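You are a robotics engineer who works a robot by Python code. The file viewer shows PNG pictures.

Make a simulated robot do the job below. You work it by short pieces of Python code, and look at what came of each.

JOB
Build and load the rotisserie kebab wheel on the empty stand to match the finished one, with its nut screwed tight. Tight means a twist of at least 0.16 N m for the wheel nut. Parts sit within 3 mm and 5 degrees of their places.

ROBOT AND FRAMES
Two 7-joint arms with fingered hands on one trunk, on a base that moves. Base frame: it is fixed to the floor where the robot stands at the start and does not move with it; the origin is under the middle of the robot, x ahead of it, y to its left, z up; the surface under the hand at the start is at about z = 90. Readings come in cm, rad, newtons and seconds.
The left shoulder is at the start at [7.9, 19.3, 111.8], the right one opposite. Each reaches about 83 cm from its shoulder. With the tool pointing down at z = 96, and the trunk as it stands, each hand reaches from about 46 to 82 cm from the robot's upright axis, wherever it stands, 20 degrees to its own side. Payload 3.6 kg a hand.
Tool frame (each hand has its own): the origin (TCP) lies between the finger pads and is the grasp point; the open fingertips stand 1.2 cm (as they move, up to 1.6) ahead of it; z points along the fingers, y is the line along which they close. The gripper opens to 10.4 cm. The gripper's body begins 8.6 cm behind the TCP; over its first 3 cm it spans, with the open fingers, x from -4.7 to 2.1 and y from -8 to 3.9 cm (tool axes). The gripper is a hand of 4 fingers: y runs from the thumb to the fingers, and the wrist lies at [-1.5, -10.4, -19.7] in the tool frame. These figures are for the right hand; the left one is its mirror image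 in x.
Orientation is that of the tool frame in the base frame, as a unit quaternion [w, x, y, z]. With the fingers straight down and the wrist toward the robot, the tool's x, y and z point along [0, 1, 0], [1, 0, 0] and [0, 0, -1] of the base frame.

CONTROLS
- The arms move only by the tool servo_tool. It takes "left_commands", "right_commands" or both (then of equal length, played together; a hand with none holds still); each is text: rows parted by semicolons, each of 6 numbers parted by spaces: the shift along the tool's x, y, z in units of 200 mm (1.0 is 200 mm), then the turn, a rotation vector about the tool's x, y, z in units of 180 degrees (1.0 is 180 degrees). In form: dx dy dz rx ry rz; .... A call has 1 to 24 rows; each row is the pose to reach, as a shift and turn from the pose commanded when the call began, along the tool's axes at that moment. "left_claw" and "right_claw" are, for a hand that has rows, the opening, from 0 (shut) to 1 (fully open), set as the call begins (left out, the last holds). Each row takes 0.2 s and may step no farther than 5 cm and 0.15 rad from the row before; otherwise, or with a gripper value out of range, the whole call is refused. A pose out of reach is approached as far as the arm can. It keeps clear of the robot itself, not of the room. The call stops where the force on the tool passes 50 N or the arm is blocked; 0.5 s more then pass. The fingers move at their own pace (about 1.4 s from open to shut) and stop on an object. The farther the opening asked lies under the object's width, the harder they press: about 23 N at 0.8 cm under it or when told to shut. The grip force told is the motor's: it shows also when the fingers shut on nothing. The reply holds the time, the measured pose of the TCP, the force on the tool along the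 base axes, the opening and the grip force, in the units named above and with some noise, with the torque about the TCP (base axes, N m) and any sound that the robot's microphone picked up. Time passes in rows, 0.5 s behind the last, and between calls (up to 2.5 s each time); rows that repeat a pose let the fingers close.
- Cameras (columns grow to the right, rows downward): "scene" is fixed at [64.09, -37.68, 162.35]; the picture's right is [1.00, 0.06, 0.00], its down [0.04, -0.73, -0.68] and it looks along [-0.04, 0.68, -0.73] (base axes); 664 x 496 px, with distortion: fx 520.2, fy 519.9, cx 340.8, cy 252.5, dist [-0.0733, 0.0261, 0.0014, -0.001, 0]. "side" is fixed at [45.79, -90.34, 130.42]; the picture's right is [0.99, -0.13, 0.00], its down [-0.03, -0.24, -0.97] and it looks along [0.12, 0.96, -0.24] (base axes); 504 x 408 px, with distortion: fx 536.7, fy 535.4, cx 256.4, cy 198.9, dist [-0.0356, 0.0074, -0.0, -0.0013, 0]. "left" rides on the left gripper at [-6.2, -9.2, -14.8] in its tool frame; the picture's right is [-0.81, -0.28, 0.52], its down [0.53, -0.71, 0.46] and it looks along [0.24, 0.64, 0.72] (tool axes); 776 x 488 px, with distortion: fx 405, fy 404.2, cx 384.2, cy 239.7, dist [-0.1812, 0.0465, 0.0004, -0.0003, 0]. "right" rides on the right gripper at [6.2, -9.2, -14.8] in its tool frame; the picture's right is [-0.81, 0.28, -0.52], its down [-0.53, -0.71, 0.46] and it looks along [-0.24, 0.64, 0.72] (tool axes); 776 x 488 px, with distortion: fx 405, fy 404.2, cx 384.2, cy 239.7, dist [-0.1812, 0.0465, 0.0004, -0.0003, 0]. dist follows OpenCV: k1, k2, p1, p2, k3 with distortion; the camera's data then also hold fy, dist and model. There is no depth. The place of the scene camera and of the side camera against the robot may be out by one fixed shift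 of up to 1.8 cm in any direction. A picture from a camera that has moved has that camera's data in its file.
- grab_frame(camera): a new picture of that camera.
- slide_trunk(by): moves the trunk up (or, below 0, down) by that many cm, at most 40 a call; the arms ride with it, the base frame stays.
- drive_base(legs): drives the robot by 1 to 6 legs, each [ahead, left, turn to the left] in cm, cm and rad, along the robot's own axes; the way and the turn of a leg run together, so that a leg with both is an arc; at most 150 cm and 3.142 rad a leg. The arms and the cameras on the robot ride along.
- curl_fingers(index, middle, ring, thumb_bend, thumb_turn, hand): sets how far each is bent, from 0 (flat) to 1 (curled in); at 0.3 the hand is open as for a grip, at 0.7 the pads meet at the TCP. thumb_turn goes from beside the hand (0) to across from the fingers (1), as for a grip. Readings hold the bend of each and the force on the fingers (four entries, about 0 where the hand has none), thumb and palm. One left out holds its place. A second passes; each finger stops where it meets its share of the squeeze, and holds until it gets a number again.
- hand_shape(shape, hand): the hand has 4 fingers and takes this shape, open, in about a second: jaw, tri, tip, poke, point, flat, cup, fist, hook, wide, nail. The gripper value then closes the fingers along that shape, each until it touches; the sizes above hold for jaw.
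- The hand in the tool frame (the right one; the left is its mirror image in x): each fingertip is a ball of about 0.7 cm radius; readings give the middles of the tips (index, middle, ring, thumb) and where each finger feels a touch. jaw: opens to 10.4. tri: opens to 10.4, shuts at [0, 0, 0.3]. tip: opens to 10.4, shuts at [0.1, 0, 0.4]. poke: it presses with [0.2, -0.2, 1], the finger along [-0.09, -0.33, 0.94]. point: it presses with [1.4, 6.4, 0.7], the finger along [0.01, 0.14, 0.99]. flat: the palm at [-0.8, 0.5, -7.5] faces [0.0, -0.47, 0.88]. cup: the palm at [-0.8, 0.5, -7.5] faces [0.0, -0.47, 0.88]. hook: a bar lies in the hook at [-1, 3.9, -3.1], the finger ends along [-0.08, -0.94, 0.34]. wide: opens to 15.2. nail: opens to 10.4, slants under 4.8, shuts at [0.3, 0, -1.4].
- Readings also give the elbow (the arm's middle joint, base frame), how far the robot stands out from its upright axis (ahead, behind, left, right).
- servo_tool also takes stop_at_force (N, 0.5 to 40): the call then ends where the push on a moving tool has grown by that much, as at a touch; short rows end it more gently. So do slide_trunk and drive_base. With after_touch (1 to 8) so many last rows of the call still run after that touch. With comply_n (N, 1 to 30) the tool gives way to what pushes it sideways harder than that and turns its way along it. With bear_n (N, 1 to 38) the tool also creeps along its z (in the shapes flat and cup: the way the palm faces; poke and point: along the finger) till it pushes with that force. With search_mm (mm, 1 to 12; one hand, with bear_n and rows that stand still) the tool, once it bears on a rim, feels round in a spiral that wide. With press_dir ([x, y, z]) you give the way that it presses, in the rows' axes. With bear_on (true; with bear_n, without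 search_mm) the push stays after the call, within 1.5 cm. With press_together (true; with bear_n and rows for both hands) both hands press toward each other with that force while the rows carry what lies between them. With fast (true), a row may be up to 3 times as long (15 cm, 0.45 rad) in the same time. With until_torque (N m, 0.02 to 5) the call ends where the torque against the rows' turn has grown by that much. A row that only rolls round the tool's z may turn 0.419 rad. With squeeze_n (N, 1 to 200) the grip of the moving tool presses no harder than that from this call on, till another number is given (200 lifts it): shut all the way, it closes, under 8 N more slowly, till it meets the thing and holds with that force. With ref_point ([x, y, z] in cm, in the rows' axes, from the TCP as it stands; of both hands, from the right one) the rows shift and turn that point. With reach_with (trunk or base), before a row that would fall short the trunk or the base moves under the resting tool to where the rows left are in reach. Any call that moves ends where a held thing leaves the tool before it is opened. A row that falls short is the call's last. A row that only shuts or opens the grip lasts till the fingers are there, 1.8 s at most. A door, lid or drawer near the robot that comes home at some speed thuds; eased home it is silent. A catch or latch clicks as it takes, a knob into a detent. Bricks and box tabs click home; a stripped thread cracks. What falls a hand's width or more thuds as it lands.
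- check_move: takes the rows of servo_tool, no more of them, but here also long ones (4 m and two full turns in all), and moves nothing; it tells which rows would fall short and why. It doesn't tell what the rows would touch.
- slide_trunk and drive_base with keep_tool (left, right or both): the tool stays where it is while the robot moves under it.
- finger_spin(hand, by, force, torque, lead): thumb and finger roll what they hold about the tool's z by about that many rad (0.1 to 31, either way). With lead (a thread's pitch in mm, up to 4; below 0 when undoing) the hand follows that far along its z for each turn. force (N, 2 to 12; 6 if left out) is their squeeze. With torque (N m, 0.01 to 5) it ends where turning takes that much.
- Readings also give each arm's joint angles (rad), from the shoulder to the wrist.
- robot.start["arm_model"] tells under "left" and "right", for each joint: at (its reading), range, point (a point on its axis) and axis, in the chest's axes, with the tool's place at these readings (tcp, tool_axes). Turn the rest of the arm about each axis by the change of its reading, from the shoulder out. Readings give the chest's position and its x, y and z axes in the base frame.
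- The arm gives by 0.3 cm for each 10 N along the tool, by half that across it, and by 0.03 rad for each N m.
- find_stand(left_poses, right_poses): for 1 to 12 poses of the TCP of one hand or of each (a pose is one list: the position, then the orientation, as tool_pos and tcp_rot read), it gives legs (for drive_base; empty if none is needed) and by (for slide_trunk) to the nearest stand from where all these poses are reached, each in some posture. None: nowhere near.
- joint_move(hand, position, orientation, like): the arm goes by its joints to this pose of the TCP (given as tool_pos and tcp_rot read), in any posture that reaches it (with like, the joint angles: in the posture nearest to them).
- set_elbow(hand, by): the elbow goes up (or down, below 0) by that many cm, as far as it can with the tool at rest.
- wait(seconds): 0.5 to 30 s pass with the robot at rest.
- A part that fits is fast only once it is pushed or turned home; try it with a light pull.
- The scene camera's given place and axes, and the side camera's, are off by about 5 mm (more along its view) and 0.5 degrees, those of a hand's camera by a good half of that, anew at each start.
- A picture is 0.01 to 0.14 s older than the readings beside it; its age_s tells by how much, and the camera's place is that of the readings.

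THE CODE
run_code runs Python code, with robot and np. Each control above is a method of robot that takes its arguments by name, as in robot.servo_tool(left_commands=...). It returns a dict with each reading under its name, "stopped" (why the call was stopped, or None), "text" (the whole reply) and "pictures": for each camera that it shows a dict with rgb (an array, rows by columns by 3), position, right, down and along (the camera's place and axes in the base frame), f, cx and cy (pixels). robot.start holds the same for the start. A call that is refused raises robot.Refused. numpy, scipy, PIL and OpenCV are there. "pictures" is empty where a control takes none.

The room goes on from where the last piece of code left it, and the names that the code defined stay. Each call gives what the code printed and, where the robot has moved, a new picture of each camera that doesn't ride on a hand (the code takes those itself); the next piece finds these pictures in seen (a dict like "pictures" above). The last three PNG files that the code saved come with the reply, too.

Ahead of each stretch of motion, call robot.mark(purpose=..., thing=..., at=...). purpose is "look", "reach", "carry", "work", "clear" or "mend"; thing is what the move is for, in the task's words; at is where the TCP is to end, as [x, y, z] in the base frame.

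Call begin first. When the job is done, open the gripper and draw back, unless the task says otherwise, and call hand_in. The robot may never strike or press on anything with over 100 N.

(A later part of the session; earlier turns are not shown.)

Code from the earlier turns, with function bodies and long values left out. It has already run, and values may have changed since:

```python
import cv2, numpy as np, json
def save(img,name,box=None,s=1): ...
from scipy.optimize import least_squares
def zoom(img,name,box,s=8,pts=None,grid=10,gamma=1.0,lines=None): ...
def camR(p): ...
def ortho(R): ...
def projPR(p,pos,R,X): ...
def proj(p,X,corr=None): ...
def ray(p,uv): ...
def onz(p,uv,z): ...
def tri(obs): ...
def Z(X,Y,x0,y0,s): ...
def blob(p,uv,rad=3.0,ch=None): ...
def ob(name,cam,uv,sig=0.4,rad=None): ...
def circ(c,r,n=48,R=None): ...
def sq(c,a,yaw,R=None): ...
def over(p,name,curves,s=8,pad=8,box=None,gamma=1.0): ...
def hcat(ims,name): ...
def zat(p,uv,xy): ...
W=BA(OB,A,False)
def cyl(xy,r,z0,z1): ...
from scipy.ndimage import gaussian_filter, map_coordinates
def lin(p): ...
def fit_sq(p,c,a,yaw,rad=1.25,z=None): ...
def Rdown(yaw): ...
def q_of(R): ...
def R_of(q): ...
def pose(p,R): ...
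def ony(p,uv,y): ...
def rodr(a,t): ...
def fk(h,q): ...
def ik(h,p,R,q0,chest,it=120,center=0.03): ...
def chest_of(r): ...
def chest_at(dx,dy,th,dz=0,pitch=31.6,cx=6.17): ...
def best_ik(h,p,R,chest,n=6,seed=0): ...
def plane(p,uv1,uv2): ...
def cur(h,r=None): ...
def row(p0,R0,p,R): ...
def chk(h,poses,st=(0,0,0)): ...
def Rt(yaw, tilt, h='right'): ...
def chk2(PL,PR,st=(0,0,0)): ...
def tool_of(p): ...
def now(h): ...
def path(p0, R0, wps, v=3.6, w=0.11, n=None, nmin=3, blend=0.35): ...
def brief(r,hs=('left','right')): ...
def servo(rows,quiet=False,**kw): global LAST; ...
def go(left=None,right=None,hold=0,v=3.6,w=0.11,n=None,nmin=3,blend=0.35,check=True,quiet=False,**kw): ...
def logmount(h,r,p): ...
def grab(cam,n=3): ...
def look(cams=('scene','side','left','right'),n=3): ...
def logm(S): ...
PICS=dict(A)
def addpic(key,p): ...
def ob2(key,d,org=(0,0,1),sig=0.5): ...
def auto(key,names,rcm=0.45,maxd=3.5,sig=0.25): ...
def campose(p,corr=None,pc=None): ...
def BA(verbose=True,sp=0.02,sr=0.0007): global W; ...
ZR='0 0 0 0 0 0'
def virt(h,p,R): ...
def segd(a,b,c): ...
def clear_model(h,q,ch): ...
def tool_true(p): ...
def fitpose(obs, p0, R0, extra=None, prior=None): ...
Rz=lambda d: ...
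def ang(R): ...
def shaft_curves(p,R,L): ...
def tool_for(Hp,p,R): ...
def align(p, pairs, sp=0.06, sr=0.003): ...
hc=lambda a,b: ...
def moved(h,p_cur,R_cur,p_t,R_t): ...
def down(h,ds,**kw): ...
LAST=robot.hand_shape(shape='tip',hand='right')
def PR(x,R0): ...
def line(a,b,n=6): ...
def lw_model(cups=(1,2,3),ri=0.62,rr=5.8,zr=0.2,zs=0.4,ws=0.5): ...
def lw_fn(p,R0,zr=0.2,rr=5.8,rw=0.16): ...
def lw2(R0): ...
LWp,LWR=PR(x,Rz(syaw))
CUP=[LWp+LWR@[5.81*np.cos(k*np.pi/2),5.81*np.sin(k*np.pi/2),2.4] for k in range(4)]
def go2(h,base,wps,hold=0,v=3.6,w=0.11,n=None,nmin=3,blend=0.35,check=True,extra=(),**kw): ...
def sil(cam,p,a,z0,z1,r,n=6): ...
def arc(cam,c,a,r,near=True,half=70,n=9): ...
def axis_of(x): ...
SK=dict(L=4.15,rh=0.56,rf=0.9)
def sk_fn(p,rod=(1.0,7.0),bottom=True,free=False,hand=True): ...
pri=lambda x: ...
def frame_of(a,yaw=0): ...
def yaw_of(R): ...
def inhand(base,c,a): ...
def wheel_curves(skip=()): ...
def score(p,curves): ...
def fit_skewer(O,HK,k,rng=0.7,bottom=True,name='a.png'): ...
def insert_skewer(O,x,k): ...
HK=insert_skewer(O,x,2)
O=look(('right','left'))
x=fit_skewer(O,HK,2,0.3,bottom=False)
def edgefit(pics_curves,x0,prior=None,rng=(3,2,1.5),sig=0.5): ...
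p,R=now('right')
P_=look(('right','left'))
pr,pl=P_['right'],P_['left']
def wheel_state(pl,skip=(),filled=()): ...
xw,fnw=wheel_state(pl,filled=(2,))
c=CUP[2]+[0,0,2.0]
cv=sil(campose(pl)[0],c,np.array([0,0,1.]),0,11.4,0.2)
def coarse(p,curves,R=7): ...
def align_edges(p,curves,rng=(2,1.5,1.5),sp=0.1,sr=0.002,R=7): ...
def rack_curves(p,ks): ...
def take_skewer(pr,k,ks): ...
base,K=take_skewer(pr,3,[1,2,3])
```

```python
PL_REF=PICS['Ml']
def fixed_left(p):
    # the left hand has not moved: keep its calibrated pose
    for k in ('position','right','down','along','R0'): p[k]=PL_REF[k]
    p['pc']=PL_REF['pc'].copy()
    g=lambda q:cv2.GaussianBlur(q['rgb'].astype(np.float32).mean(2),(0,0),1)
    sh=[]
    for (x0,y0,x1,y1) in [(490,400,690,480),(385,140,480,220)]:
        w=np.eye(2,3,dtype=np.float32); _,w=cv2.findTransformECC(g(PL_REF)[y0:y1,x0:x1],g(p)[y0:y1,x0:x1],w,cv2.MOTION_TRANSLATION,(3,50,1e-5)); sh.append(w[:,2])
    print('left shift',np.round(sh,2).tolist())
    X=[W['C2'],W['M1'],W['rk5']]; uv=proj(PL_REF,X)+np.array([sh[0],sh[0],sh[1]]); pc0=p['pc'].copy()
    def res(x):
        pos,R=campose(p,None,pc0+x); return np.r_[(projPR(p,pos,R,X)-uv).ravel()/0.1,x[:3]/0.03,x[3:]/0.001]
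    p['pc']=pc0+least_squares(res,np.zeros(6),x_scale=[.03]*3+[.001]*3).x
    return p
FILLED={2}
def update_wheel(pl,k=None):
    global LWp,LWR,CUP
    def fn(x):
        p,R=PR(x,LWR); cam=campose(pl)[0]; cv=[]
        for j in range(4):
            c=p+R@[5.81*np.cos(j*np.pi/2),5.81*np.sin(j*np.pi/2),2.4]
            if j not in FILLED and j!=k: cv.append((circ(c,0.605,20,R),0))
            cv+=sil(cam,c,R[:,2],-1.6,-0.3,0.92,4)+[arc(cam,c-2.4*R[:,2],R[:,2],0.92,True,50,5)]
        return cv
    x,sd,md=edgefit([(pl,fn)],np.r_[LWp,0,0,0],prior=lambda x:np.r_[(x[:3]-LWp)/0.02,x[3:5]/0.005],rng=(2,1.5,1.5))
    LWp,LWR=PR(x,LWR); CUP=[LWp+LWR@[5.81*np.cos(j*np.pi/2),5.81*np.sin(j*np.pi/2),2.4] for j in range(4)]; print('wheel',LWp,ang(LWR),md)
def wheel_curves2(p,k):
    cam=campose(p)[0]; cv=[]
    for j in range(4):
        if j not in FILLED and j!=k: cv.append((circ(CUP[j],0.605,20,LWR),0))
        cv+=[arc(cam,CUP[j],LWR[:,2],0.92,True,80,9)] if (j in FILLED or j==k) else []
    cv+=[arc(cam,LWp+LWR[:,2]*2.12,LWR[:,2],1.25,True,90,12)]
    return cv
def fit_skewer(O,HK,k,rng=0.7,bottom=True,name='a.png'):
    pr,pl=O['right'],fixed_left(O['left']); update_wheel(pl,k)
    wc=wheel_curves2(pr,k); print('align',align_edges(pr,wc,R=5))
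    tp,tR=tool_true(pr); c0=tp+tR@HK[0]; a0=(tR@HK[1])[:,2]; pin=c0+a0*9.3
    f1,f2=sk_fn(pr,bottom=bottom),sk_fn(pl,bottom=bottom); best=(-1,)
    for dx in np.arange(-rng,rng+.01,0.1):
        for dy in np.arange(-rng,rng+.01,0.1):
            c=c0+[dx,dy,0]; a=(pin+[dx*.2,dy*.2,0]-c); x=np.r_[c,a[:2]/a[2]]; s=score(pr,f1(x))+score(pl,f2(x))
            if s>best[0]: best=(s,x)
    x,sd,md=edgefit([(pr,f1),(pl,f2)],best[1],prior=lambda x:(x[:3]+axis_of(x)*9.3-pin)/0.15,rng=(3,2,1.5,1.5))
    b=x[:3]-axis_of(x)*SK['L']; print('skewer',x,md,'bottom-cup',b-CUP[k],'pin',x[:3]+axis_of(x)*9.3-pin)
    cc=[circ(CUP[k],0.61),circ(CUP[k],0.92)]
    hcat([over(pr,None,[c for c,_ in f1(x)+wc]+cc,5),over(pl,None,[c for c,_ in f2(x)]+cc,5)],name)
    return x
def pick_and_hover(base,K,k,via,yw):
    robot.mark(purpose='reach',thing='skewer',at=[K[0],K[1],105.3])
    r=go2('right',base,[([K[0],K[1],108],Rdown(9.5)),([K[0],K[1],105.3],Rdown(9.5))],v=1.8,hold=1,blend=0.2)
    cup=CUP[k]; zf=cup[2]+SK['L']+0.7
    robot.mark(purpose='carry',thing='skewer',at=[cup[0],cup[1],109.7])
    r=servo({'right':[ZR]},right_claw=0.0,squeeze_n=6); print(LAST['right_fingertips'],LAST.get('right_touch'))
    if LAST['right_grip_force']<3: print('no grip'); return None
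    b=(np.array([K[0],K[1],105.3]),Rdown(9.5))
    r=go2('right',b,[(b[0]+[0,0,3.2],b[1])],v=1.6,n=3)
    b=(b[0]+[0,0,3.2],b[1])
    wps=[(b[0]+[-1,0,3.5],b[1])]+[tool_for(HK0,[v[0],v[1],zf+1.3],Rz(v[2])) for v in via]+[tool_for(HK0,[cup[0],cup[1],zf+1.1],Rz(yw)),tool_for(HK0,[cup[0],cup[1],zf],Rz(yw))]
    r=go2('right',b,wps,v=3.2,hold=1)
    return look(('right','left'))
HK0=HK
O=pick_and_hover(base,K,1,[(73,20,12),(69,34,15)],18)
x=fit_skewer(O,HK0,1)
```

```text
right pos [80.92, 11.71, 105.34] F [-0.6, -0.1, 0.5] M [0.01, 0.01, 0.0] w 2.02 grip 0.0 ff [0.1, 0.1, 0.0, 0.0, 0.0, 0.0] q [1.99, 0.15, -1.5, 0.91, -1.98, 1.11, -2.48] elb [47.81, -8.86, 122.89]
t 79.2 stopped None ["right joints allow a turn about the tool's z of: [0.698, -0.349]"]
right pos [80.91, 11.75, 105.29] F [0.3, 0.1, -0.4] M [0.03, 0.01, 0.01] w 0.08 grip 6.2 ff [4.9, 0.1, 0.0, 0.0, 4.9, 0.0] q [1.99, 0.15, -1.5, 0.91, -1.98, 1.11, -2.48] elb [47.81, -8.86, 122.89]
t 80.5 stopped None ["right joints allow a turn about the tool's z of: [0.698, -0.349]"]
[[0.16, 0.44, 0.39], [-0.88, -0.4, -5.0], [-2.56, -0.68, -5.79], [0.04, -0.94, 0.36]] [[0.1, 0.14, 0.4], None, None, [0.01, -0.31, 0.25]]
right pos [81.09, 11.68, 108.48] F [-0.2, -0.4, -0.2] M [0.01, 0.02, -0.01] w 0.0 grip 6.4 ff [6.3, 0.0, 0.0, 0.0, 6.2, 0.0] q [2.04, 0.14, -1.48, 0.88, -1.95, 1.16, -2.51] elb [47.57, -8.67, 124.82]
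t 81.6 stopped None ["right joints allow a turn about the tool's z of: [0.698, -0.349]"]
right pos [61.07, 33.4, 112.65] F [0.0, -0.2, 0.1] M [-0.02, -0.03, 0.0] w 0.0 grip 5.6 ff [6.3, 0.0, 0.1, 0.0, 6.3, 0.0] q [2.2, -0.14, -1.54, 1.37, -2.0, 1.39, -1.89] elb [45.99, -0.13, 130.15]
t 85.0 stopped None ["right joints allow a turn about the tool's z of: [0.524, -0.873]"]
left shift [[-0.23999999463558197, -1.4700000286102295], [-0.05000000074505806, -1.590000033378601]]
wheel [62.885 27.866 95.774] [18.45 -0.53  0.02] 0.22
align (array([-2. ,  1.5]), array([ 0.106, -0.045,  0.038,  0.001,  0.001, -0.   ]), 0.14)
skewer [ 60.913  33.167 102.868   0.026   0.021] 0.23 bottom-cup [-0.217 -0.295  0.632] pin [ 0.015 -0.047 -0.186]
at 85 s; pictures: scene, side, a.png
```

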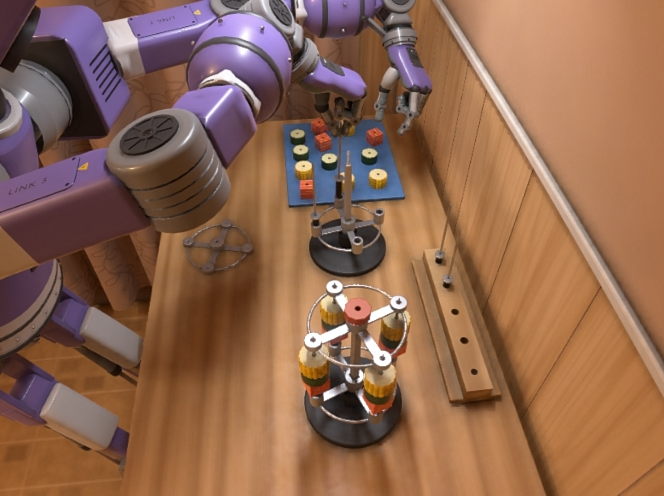

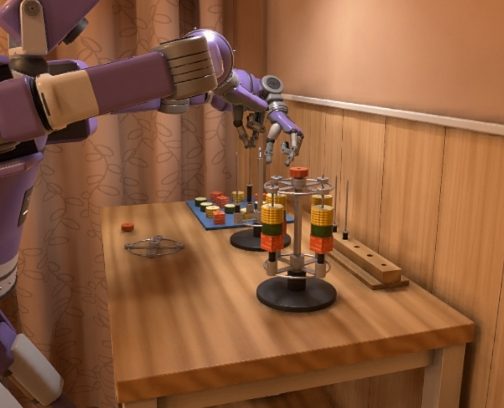

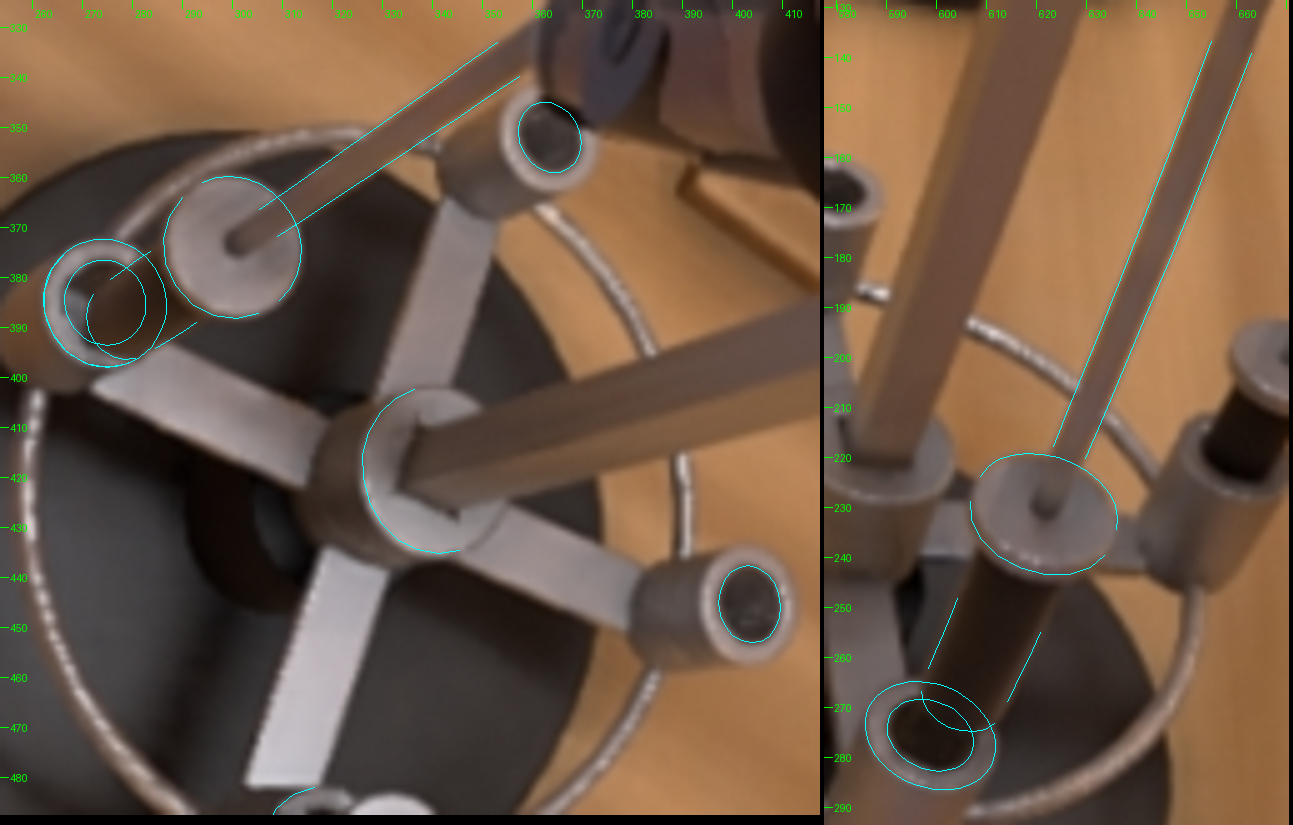

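```python
HK=insert_skewer(O,x,1)
O=look(('right','left')); logm(O)
x=fit_skewer(O,HK,1,0.3,bottom=False)
```

```text
right pos [60.83, 33.45, 109.81] F [0.6, 0.1, 1.3] M [0.0, 0.01, -0.02] w 0.0 grip 5.5 ff [6.8, 0.1, 0.0, 0.0, 6.8, 0.0] q [2.16, -0.12, -1.58, 1.43, -2.07, 1.35, -1.81] elb [46.54, -0.47, 128.53]
t 87.9 stopped stopped in row 11 (right hand): the force on the tool changed by as much as was asked; the commanded pose now lies on the row's line, as far along as the tool got ["right joints allow a turn about the tool's z of: [0.698, -0.873]", "stopped in row 11 (right hand): the force on the tool changed by as much as was asked; the commanded pose now lies on the row's line, as far along as the tool got"]
left shift [[-0.5400000214576721, -1.5499999523162842], [-0.25, -1.6299999952316284]]
wheel [62.865 27.886 95.778] [18.27 -0.68 -1.19] 0.27
align (array([-1. , -0.5]), array([ 0.042,  0.038,  0.032, -0.   ,  0.   ,  0.001]), 0.4)
skewer [ 61.004  33.428 100.143  -0.004  -0.005] 0.25 bottom-cup [ 0.005 -0.004 -1.979] pin [-0.111  0.012  0.122]
at 88 s; pictures: scene, side, a.png
```

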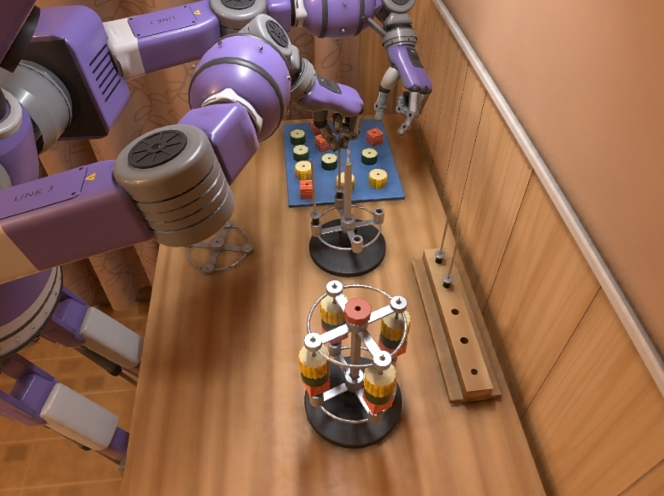

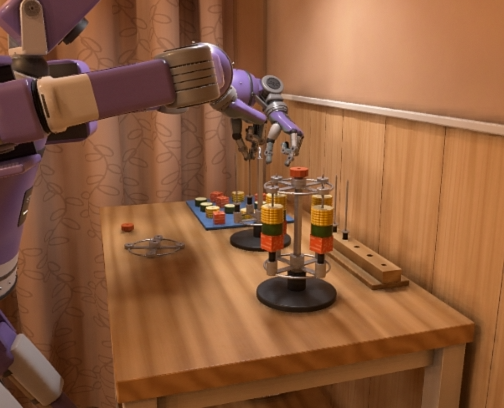

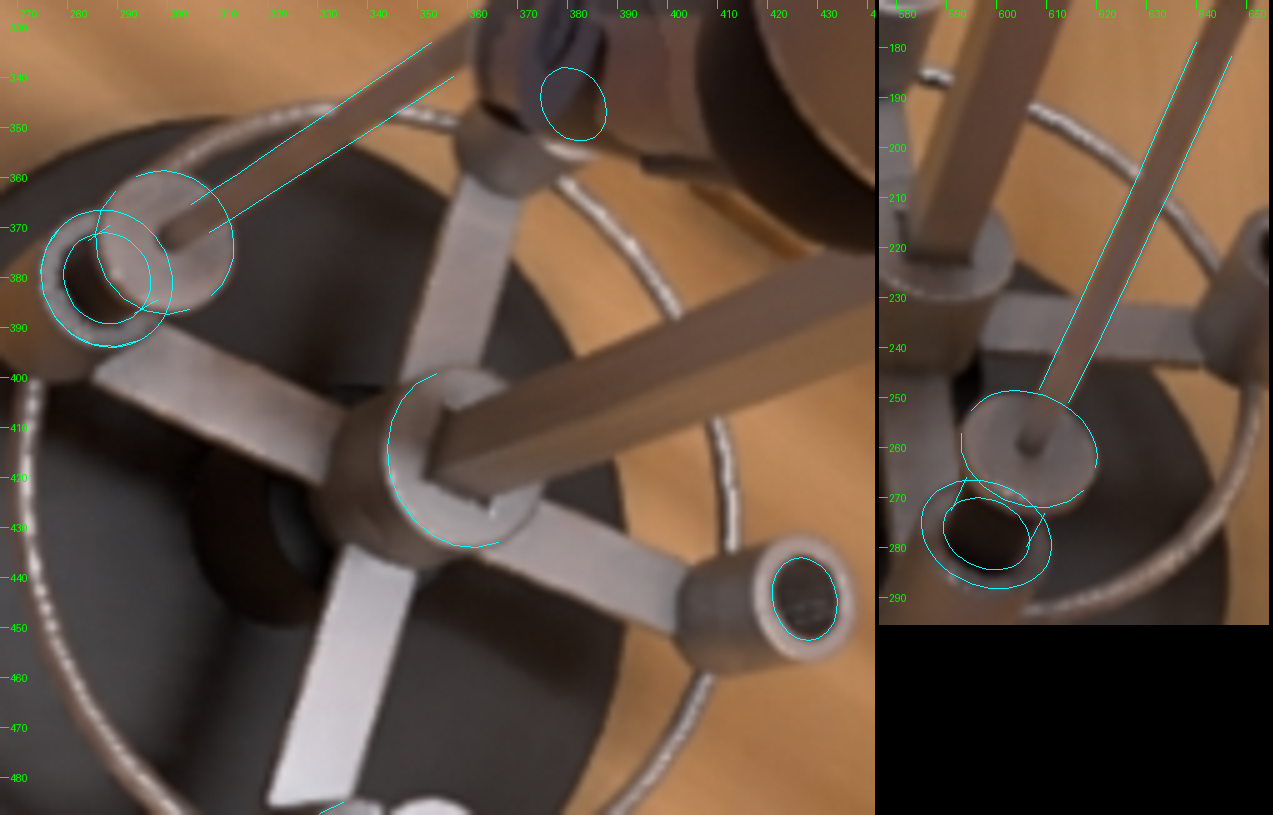

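```python
FILLED.add(1)
def release_to(k,via,ks):
    p,R=now('right'); K=W['K%dt'%k]
    robot.mark(purpose='clear',thing='skewer',at=[p[0],p[1],116])
    r=servo({'right':[ZR]},right_claw=0.19,quiet=True)
    robot.mark(purpose='reach',thing='skewer',at=[K[0],K[1],105.3])
    r=go(right=[(p+[0,0,6.5],R)]+via+[([K[0]-1,K[1],113.5],Rdown(9.5)),([K[0],K[1],109.5],Rdown(9.5))],v=3.2,blend=0.3)
    P_=look(('right','left'))
    return take_skewer(P_['right'],k,ks),P_
(base,K),P_=release_to(2,[([70,26,116.5],Rdown(14))],[1,2])
update_wheel(fixed_left(P_['left']))
zoom(P_['left'],'a.png',(480,20,776,330),3,grid=20)
```

```text
right pos [80.12, 17.16, 109.45] F [0.4, 0.3, -0.2] M [0.0, 0.02, 0.02] w 2.11 grip 0.1 ff [0.0, 0.0, 0.0, 0.0, 0.1, 0.0] q [2.08, 0.0, -1.54, 0.78, -1.91, 1.15, -2.46] elb [47.43, -4.17, 126.15]
t 92.6 stopped None ["right joints allow a turn about the tool's z of: [0.524, -0.349]"]
align (array([-2.5,  1.5]), array([ 0.099, -0.07 ,  0.049,  0.   ,  0.002, -0.001]), 0.19)
[-0.02   0.014  2.429]
left shift [[-0.30000001192092896, -1.7200000286102295], [-0.10000000149011612, -1.4600000381469727]]
wheel [62.883 27.907 95.757] [18.15 -0.61 -1.27] 0.17
at 93 s; pictures: scene, side, c.png, a.png
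```

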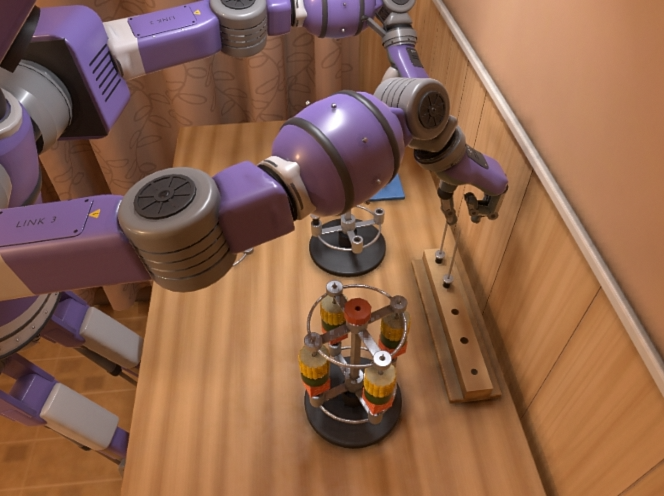

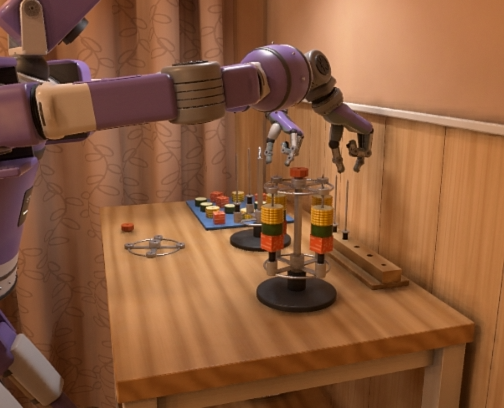

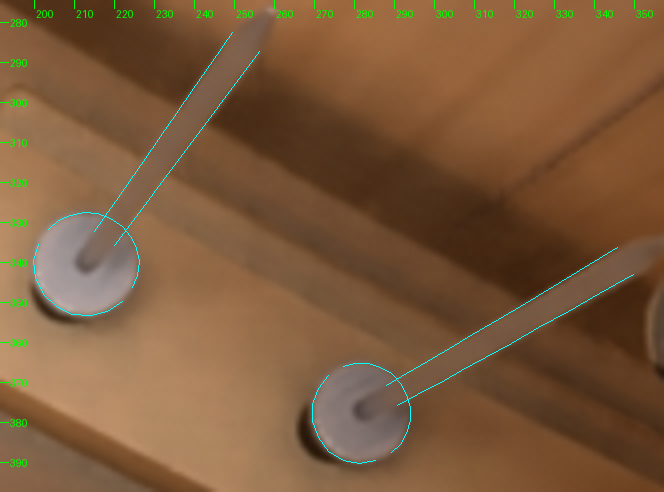

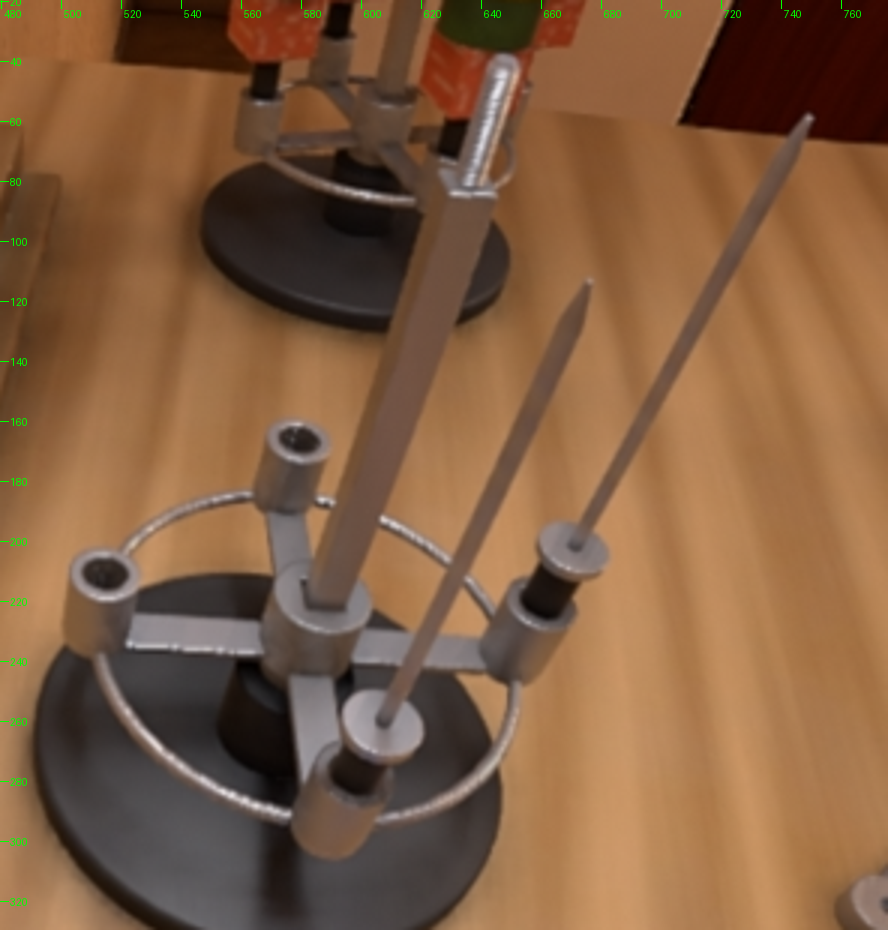

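```python
HK0=(0.5*(HK0[0]+HK[0]),ortho(HK0[1]+HK[1]))
O=pick_and_hover(base,K,3,[(72,18,12)],18)
x=fit_skewer(O,HK0,3)
```

```text
right pos [80.08, 17.13, 105.35] F [0.6, 0.2, 0.1] M [0.0, -0.01, 0.01] w 2.11 grip 0.2 ff [0.1, 0.1, 0.1, 0.0, 0.0, 0.0] q [2.01, 0.02, -1.57, 0.82, -1.95, 1.09, -2.41] elb [47.84, -4.81, 123.93]
t 94.1 stopped None ["right joints allow a turn about the tool's z of: [0.524, -0.349]"]
right pos [80.08, 17.13, 105.36] F [0.1, 0.1, -0.1] M [0.02, 0.0, 0.02] w 0.09 grip 6.2 ff [3.9, 0.0, 0.0, 0.0, 3.9, 0.1] q [2.01, 0.02, -1.57, 0.82, -1.95, 1.09, -2.41] elb [47.84, -4.81, 123.93]
t 95.4 stopped None ["right joints allow a turn about the tool's z of: [0.524, -0.349]"]
[[0.19, 0.49, 0.39], [-0.9, -0.42, -4.81], [-2.54, -0.69, -5.76], [0.04, -1.0, 0.31]] [[0.05, -0.05, 0.33], None, None, [0.1, -0.33, 0.29]]
right pos [80.11, 17.22, 108.38] F [-0.1, 0.4, -1.0] M [0.0, -0.07, 0.02] w 0.0 grip 5.5 ff [5.2, 0.0, 0.1, 0.0, 5.2, 0.0] q [2.06, 0.01, -1.55, 0.79, -1.91, 1.13, -2.45] elb [47.44, -4.69, 125.67]
t 96.5 stopped None ["right joints allow a turn about the tool's z of: [0.524, -0.349]"]
right pos [64.51, 22.38, 112.78] F [0.1, -1.0, -0.2] M [0.01, 0.04, -0.02] w 0.0 grip 6.0 ff [5.0, 0.0, 0.0, 0.0, 5.1, 0.1] q [2.18, 0.2, -1.54, 1.62, -1.99, 1.33, -1.97] elb [46.86, -10.6, 129.53]
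t 99.0 stopped None ["right joints allow a turn about the tool's z of: [1.396, -0.698]"]
left shift [[-0.27000001072883606, -1.6799999475479126], [0.05000000074505806, -1.4900000095367432]]
wheel [62.896 27.908 95.755] [18.2  -0.67 -1.34] 0.21
align (array([-0.5,  0.5]), array([ 0.035, -0.025, -0.013,  0.   ,  0.   ,  0.   ]), 0.29)
skewer [ 64.169  22.204 102.933   0.028   0.015] 0.17 bottom-cup [-0.626 -0.305  0.551] pin [-0.227 -0.059 -0.142]
at 99 s; pictures: scene, side, a.png
```

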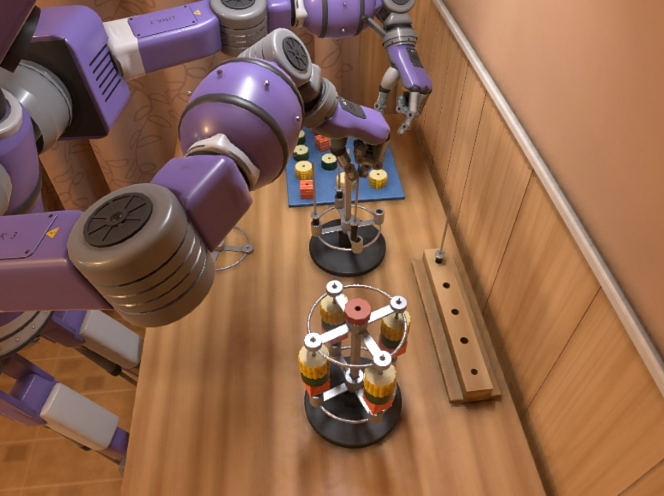

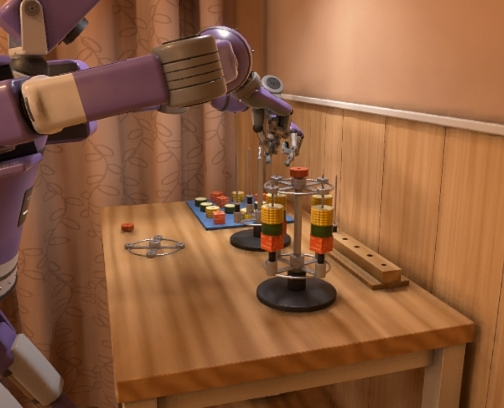

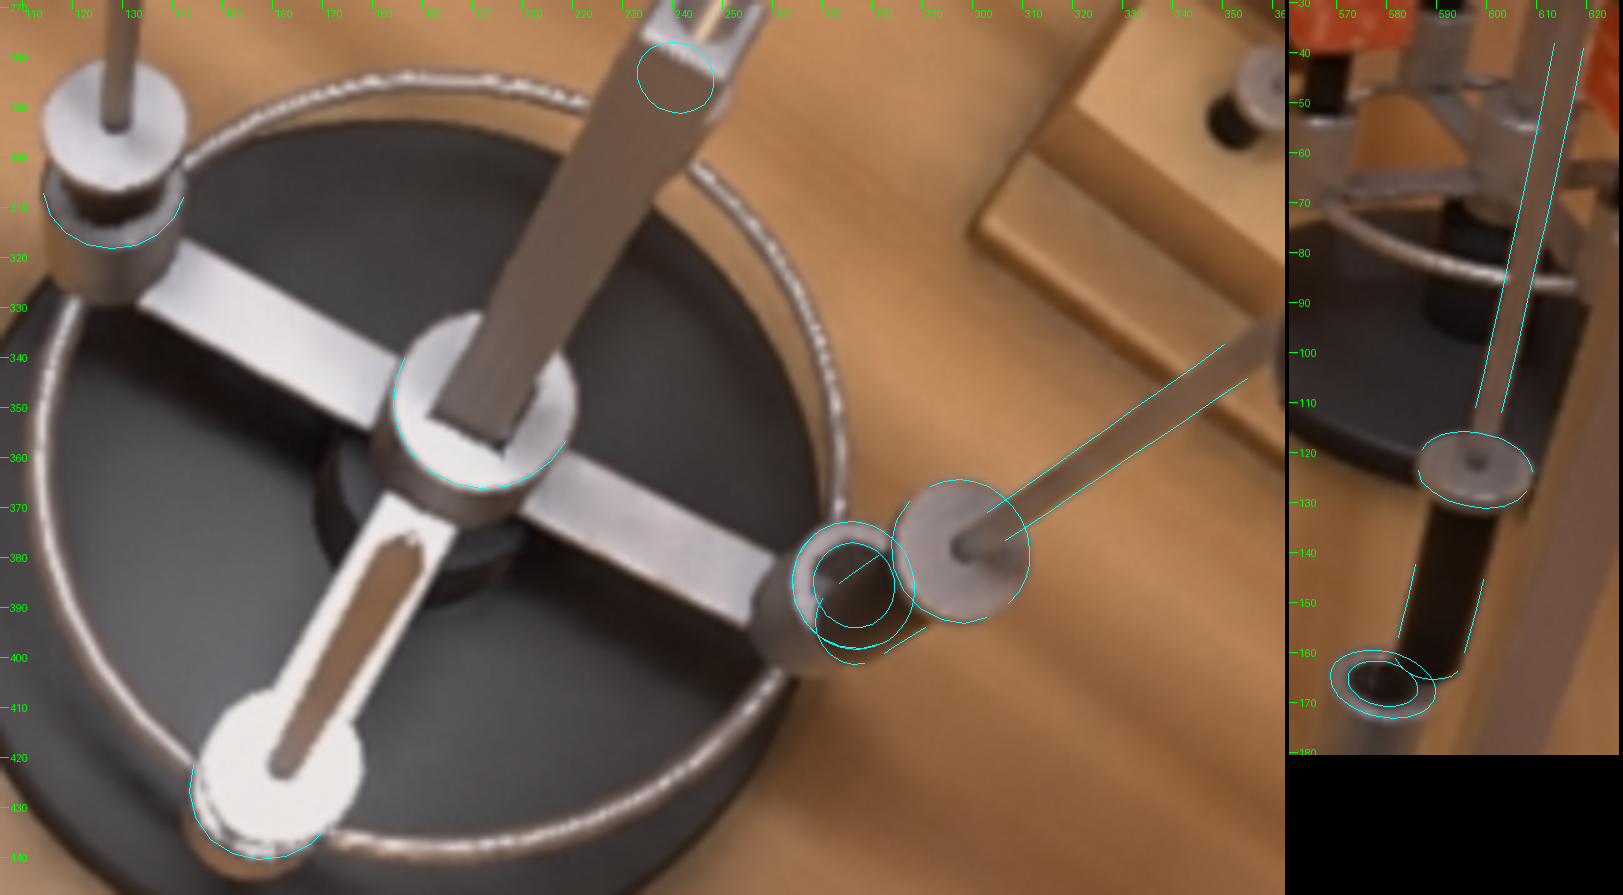

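```python
def insert_skewer(O,x,k):
    base=tool_true(O['right']); H_=inhand(base,x[:3],axis_of(x)); yw=yaw_of(base[1]); cup=CUP[k]; z0=cup[2]+SK['L']
    hs=[0.52,0.45,0.3,0.1,-0.15,-0.5,-0.95,-1.4,-1.8,-2.05,-2.25,-2.45,-2.6]
    rows=[row(*base,*tool_for(H_,[cup[0],cup[1],z0+h],Rz(yw))) for h in hs]
    r=servo({'right':rows},stop_at_force=2.5)
    return H_
HK=insert_skewer(O,x,3)
O=look(('right','left')); logm(O)
x=fit_skewer(O,HK,3,0.3,bottom=False)
```

```text
right pos [64.84, 22.38, 109.93] F [0.5, 0.5, 0.1] M [0.0, 0.0, 0.01] w 0.24 grip 6.3 ff [5.4, 0.1, 0.0, 0.0, 5.5, 0.0] q [2.13, 0.22, -1.58, 1.66, -2.09, 1.28, -1.91] elb [47.02, -10.96, 127.9]
t 102.3 stopped stopped in row 13 (right hand): the force on the tool changed by as much as was asked; the commanded pose now lies on the row's line, as far along as the tool got ["right joints allow a turn about the tool's z of: [1.571, -0.698]", "stopped in row 13 (right hand): the force on the tool changed by as much as was asked; the commanded pose now lies on the row's line, as far along as the tool got"]
left shift [[-0.4699999988079071, -1.7699999809265137], [-0.09000000357627869, -1.559999942779541]]
wheel [62.948 27.875 95.784] [18.14 -0.89 -0.72] 0.37
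align (array([-0.5,  2.5]), array([ 0.004, -0.089,  0.034,  0.001,  0.   ,  0.   ]), 0.34)
skewer [ 64.794  22.41  100.177   0.004   0.004] 0.26 bottom-cup [ 0.059  0.01  -2.184] pin [0.029 0.013 0.13 ]
at 102 s; pictures: scene, side, a.png
```

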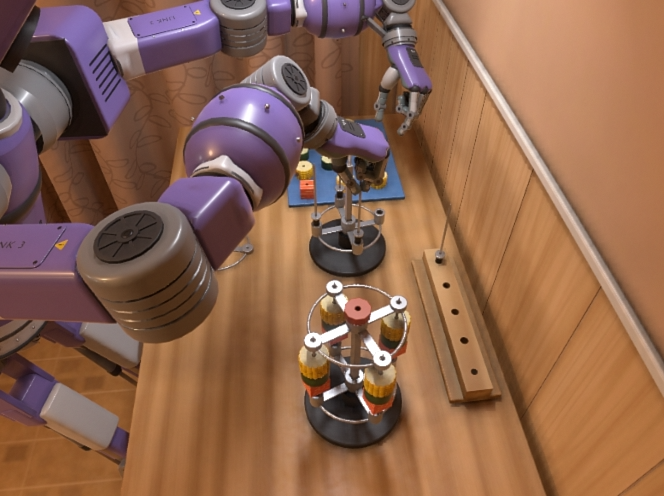

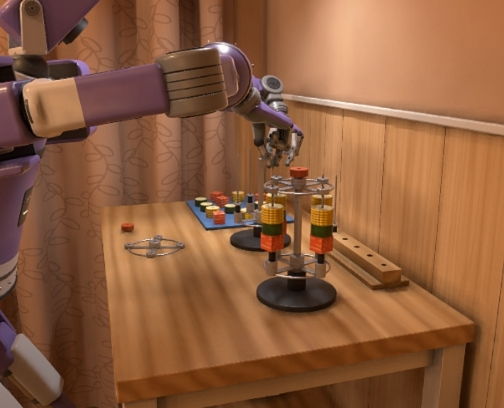

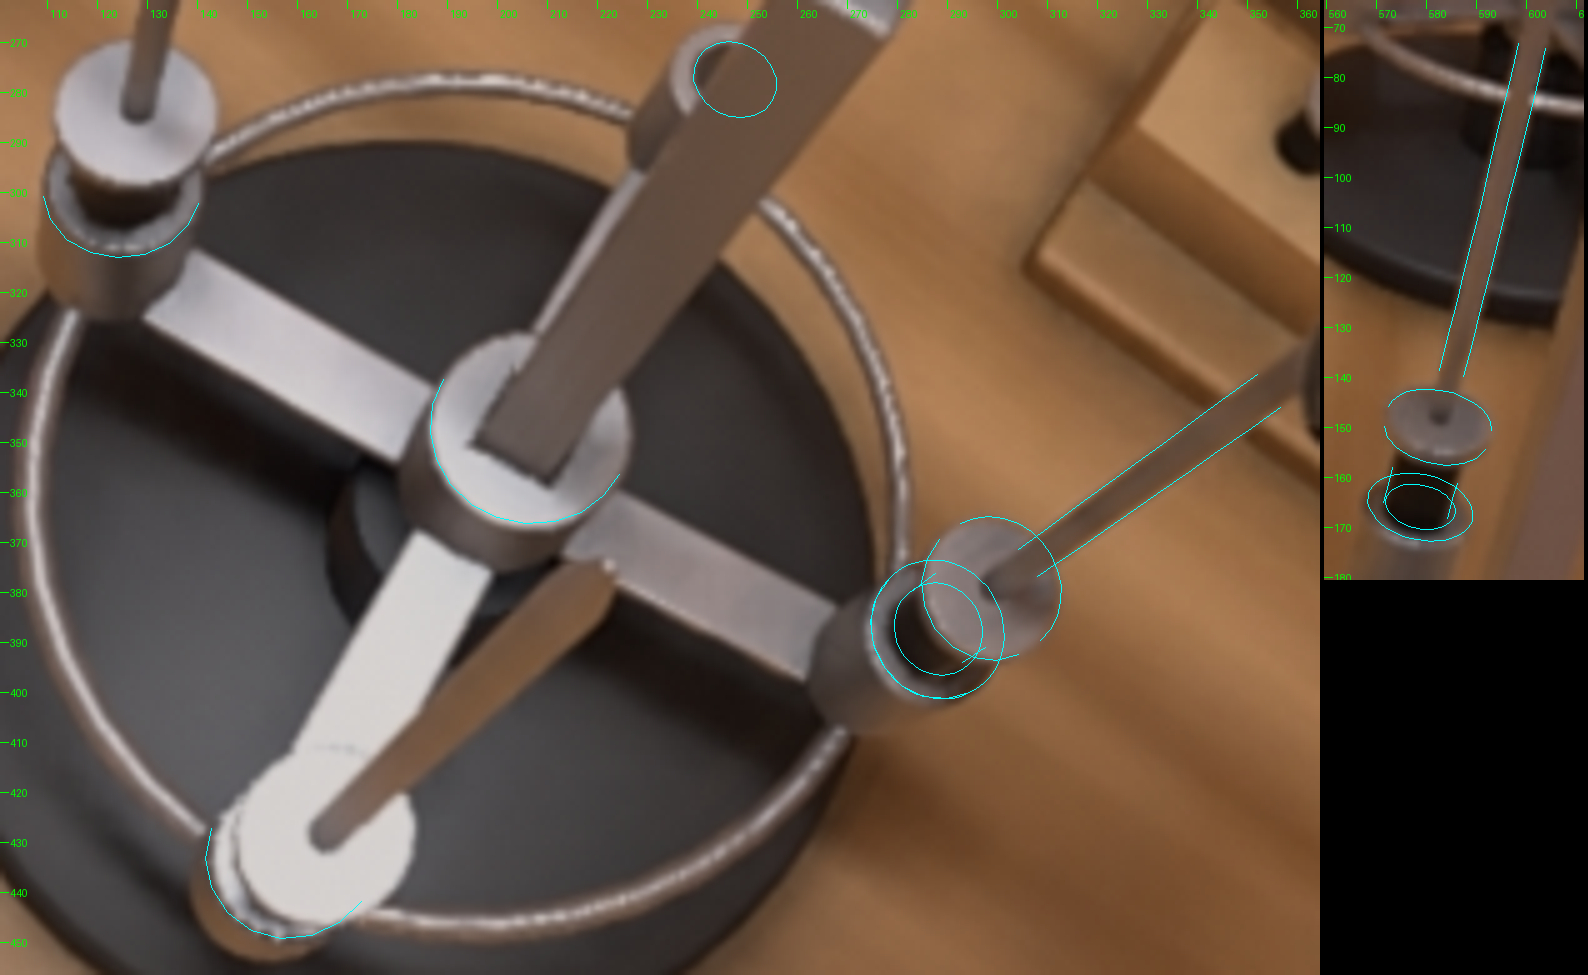

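```python
FILLED.add(3)
(base,K),P_=release_to(1,[],[1])
update_wheel(fixed_left(P_['left'])); update_wheel(P_['left'])
zoom(P_['left'],'a.png',(480,0,776,330),3,grid=20)
```

```text
right pos [79.15, 22.72, 109.58] F [-0.2, 0.3, 0.0] M [0.03, -0.06, 0.01] w 1.96 grip 0.1 ff [0.1, 0.0, 0.1, 0.0, 0.0, 0.1] q [2.08, -0.19, -1.54, 0.57, -1.89, 1.14, -2.48] elb [46.5, 1.97, 126.41]
t 106.4 stopped None ["right joints allow a turn about the tool's z of: [0.175, -0.349]"]
align (array([0.5, 1. ]), array([-0.04 , -0.056,  0.004,  0.   , -0.   , -0.   ]), 0.22)
[0.075 0.13  2.526]
left shift [[-0.3199999928474426, -1.8799999952316284], [0.05000000074505806, -1.4700000286102295]]
wheel [62.93  27.884 95.775] [18.59 -0.7  -0.83] 0.24
wheel [62.924 27.885 95.774] [18.57 -0.58 -0.84] 0.24
at 106 s; pictures: scene, side, c.png, a.png
```

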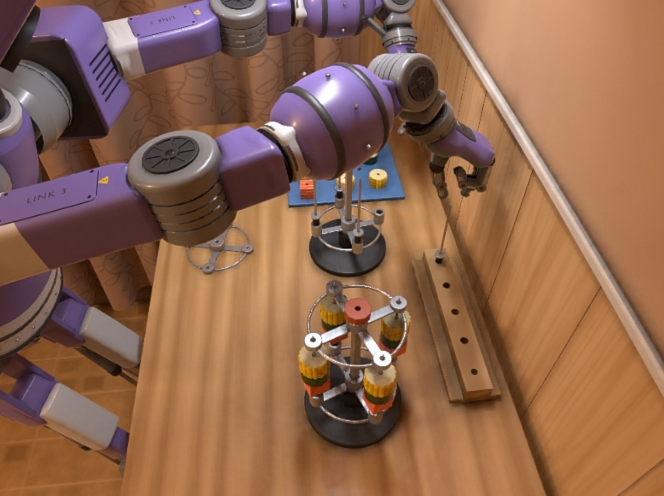

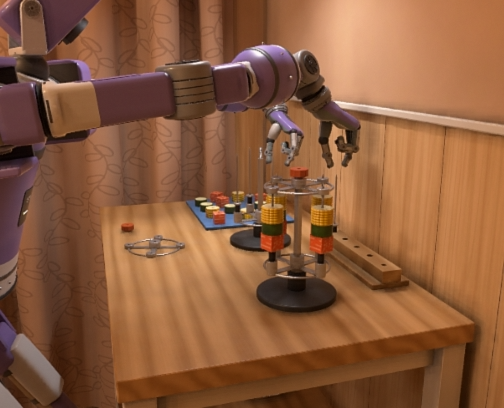

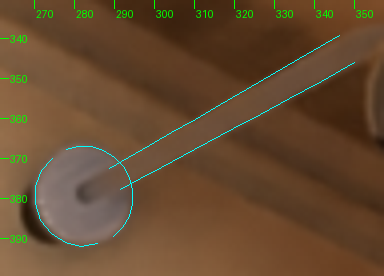

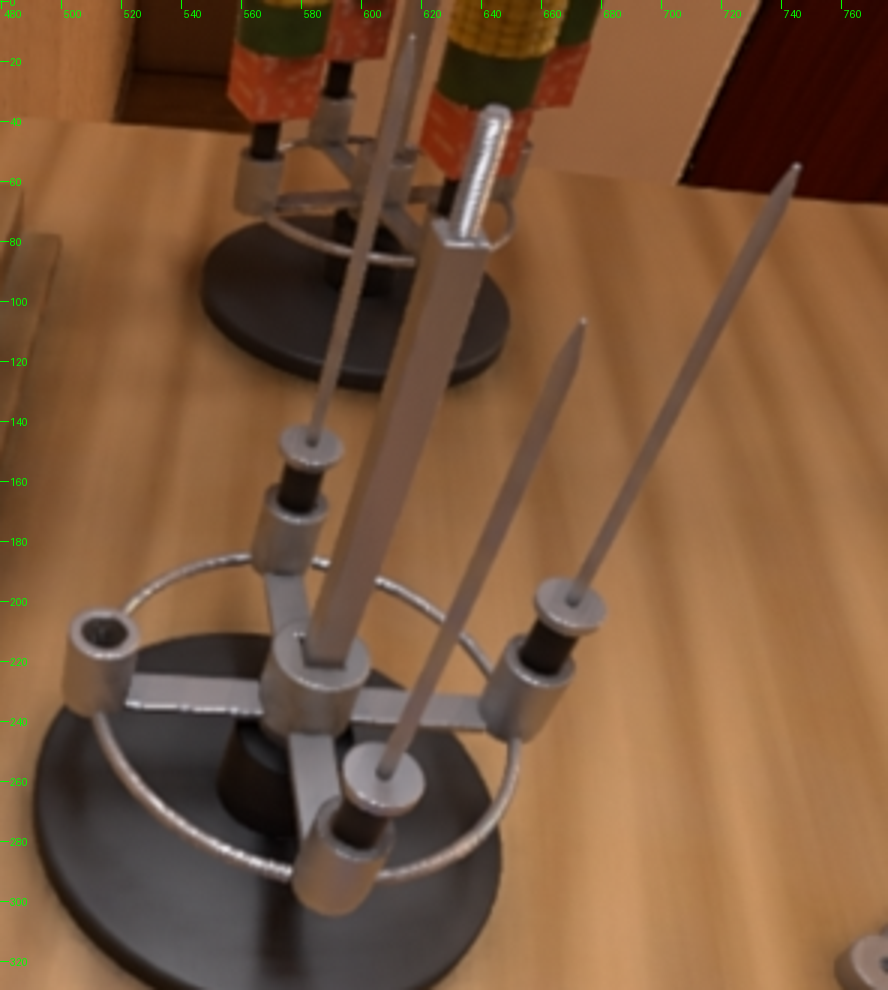

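```python
HK0=(0.5*(HK0[0]+HK[0]),ortho(HK0[1]+HK[1]))
O=pick_and_hover(base,K,0,[],20)
x=fit_skewer(O,HK0,0)
```

```text
right pos [79.21, 22.63, 105.4] F [-0.2, -0.1, 0.4] M [-0.02, -0.01, 0.01] w 1.96 grip 0.2 ff [0.0, 0.1, 0.1, 0.1, 0.0, 0.1] q [2.02, -0.16, -1.59, 0.65, -1.94, 1.09, -2.4] elb [46.78, 0.67, 124.1]
t 107.9 stopped None ["right joints allow a turn about the tool's z of: [0.349, -0.349]"]
right pos [79.22, 22.62, 105.4] F [-0.3, -0.2, -0.5] M [0.01, 0.04, -0.01] w 0.17 grip 6.0 ff [4.5, 0.0, 0.0, 0.0, 4.6, 0.1] q [2.02, -0.16, -1.59, 0.65, -1.94, 1.09, -2.4] elb [46.78, 0.67, 124.1]
t 109.2 stopped None ["right joints allow a turn about the tool's z of: [0.349, -0.349]"]
[[0.06, 0.63, 0.47], [-0.83, -0.47, -4.87], [-2.47, -0.72, -5.72], [-0.01, -0.74, 0.22]] [[0.16, 0.31, 0.38], None, None, [-0.03, -0.14, 0.29]]
right pos [79.12, 22.63, 108.43] F [0.6, -0.2, -0.9] M [-0.03, -0.01, 0.03] w 0.21 grip 5.7 ff [5.6, 0.1, 0.0, 0.0, 5.6, 0.0] q [2.07, -0.17, -1.56, 0.62, -1.91, 1.13, -2.44] elb [46.83, 1.22, 125.67]
t 110.3 stopped None ["right joints allow a turn about the tool's z of: [0.349, -0.349]"]
right pos [68.39, 29.82, 112.79] F [0.9, 0.0, -0.1] M [0.01, -0.01, 0.02] w 0.21 grip 5.8 ff [5.4, 0.1, 0.0, 0.0, 5.5, 0.0] q [2.18, -0.06, -1.56, 1.23, -1.97, 1.23, -2.11] elb [46.82, -2.46, 129.3]
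t 112.3 stopped None ["right joints allow a turn about the tool's z of: [0.698, -0.524]"]
left shift [[-0.20000000298023224, -1.5499999523162842], [-0.25, -1.4500000476837158]]
wheel [62.906 27.886 95.777] [18.52 -0.52 -0.79] 0.3
align (array([ 1.5, -0.5]), array([-0.065,  0.001, -0.051, -0.   , -0.001,  0.   ]), 0.3)
skewer [ 68.683  29.85  103.169  -0.009  -0.013] 0.2 bottom-cup [0.325 0.138 0.888] pin [ 0.183 -0.013  0.114]
at 112 s; pictures: scene, side, a.png
```

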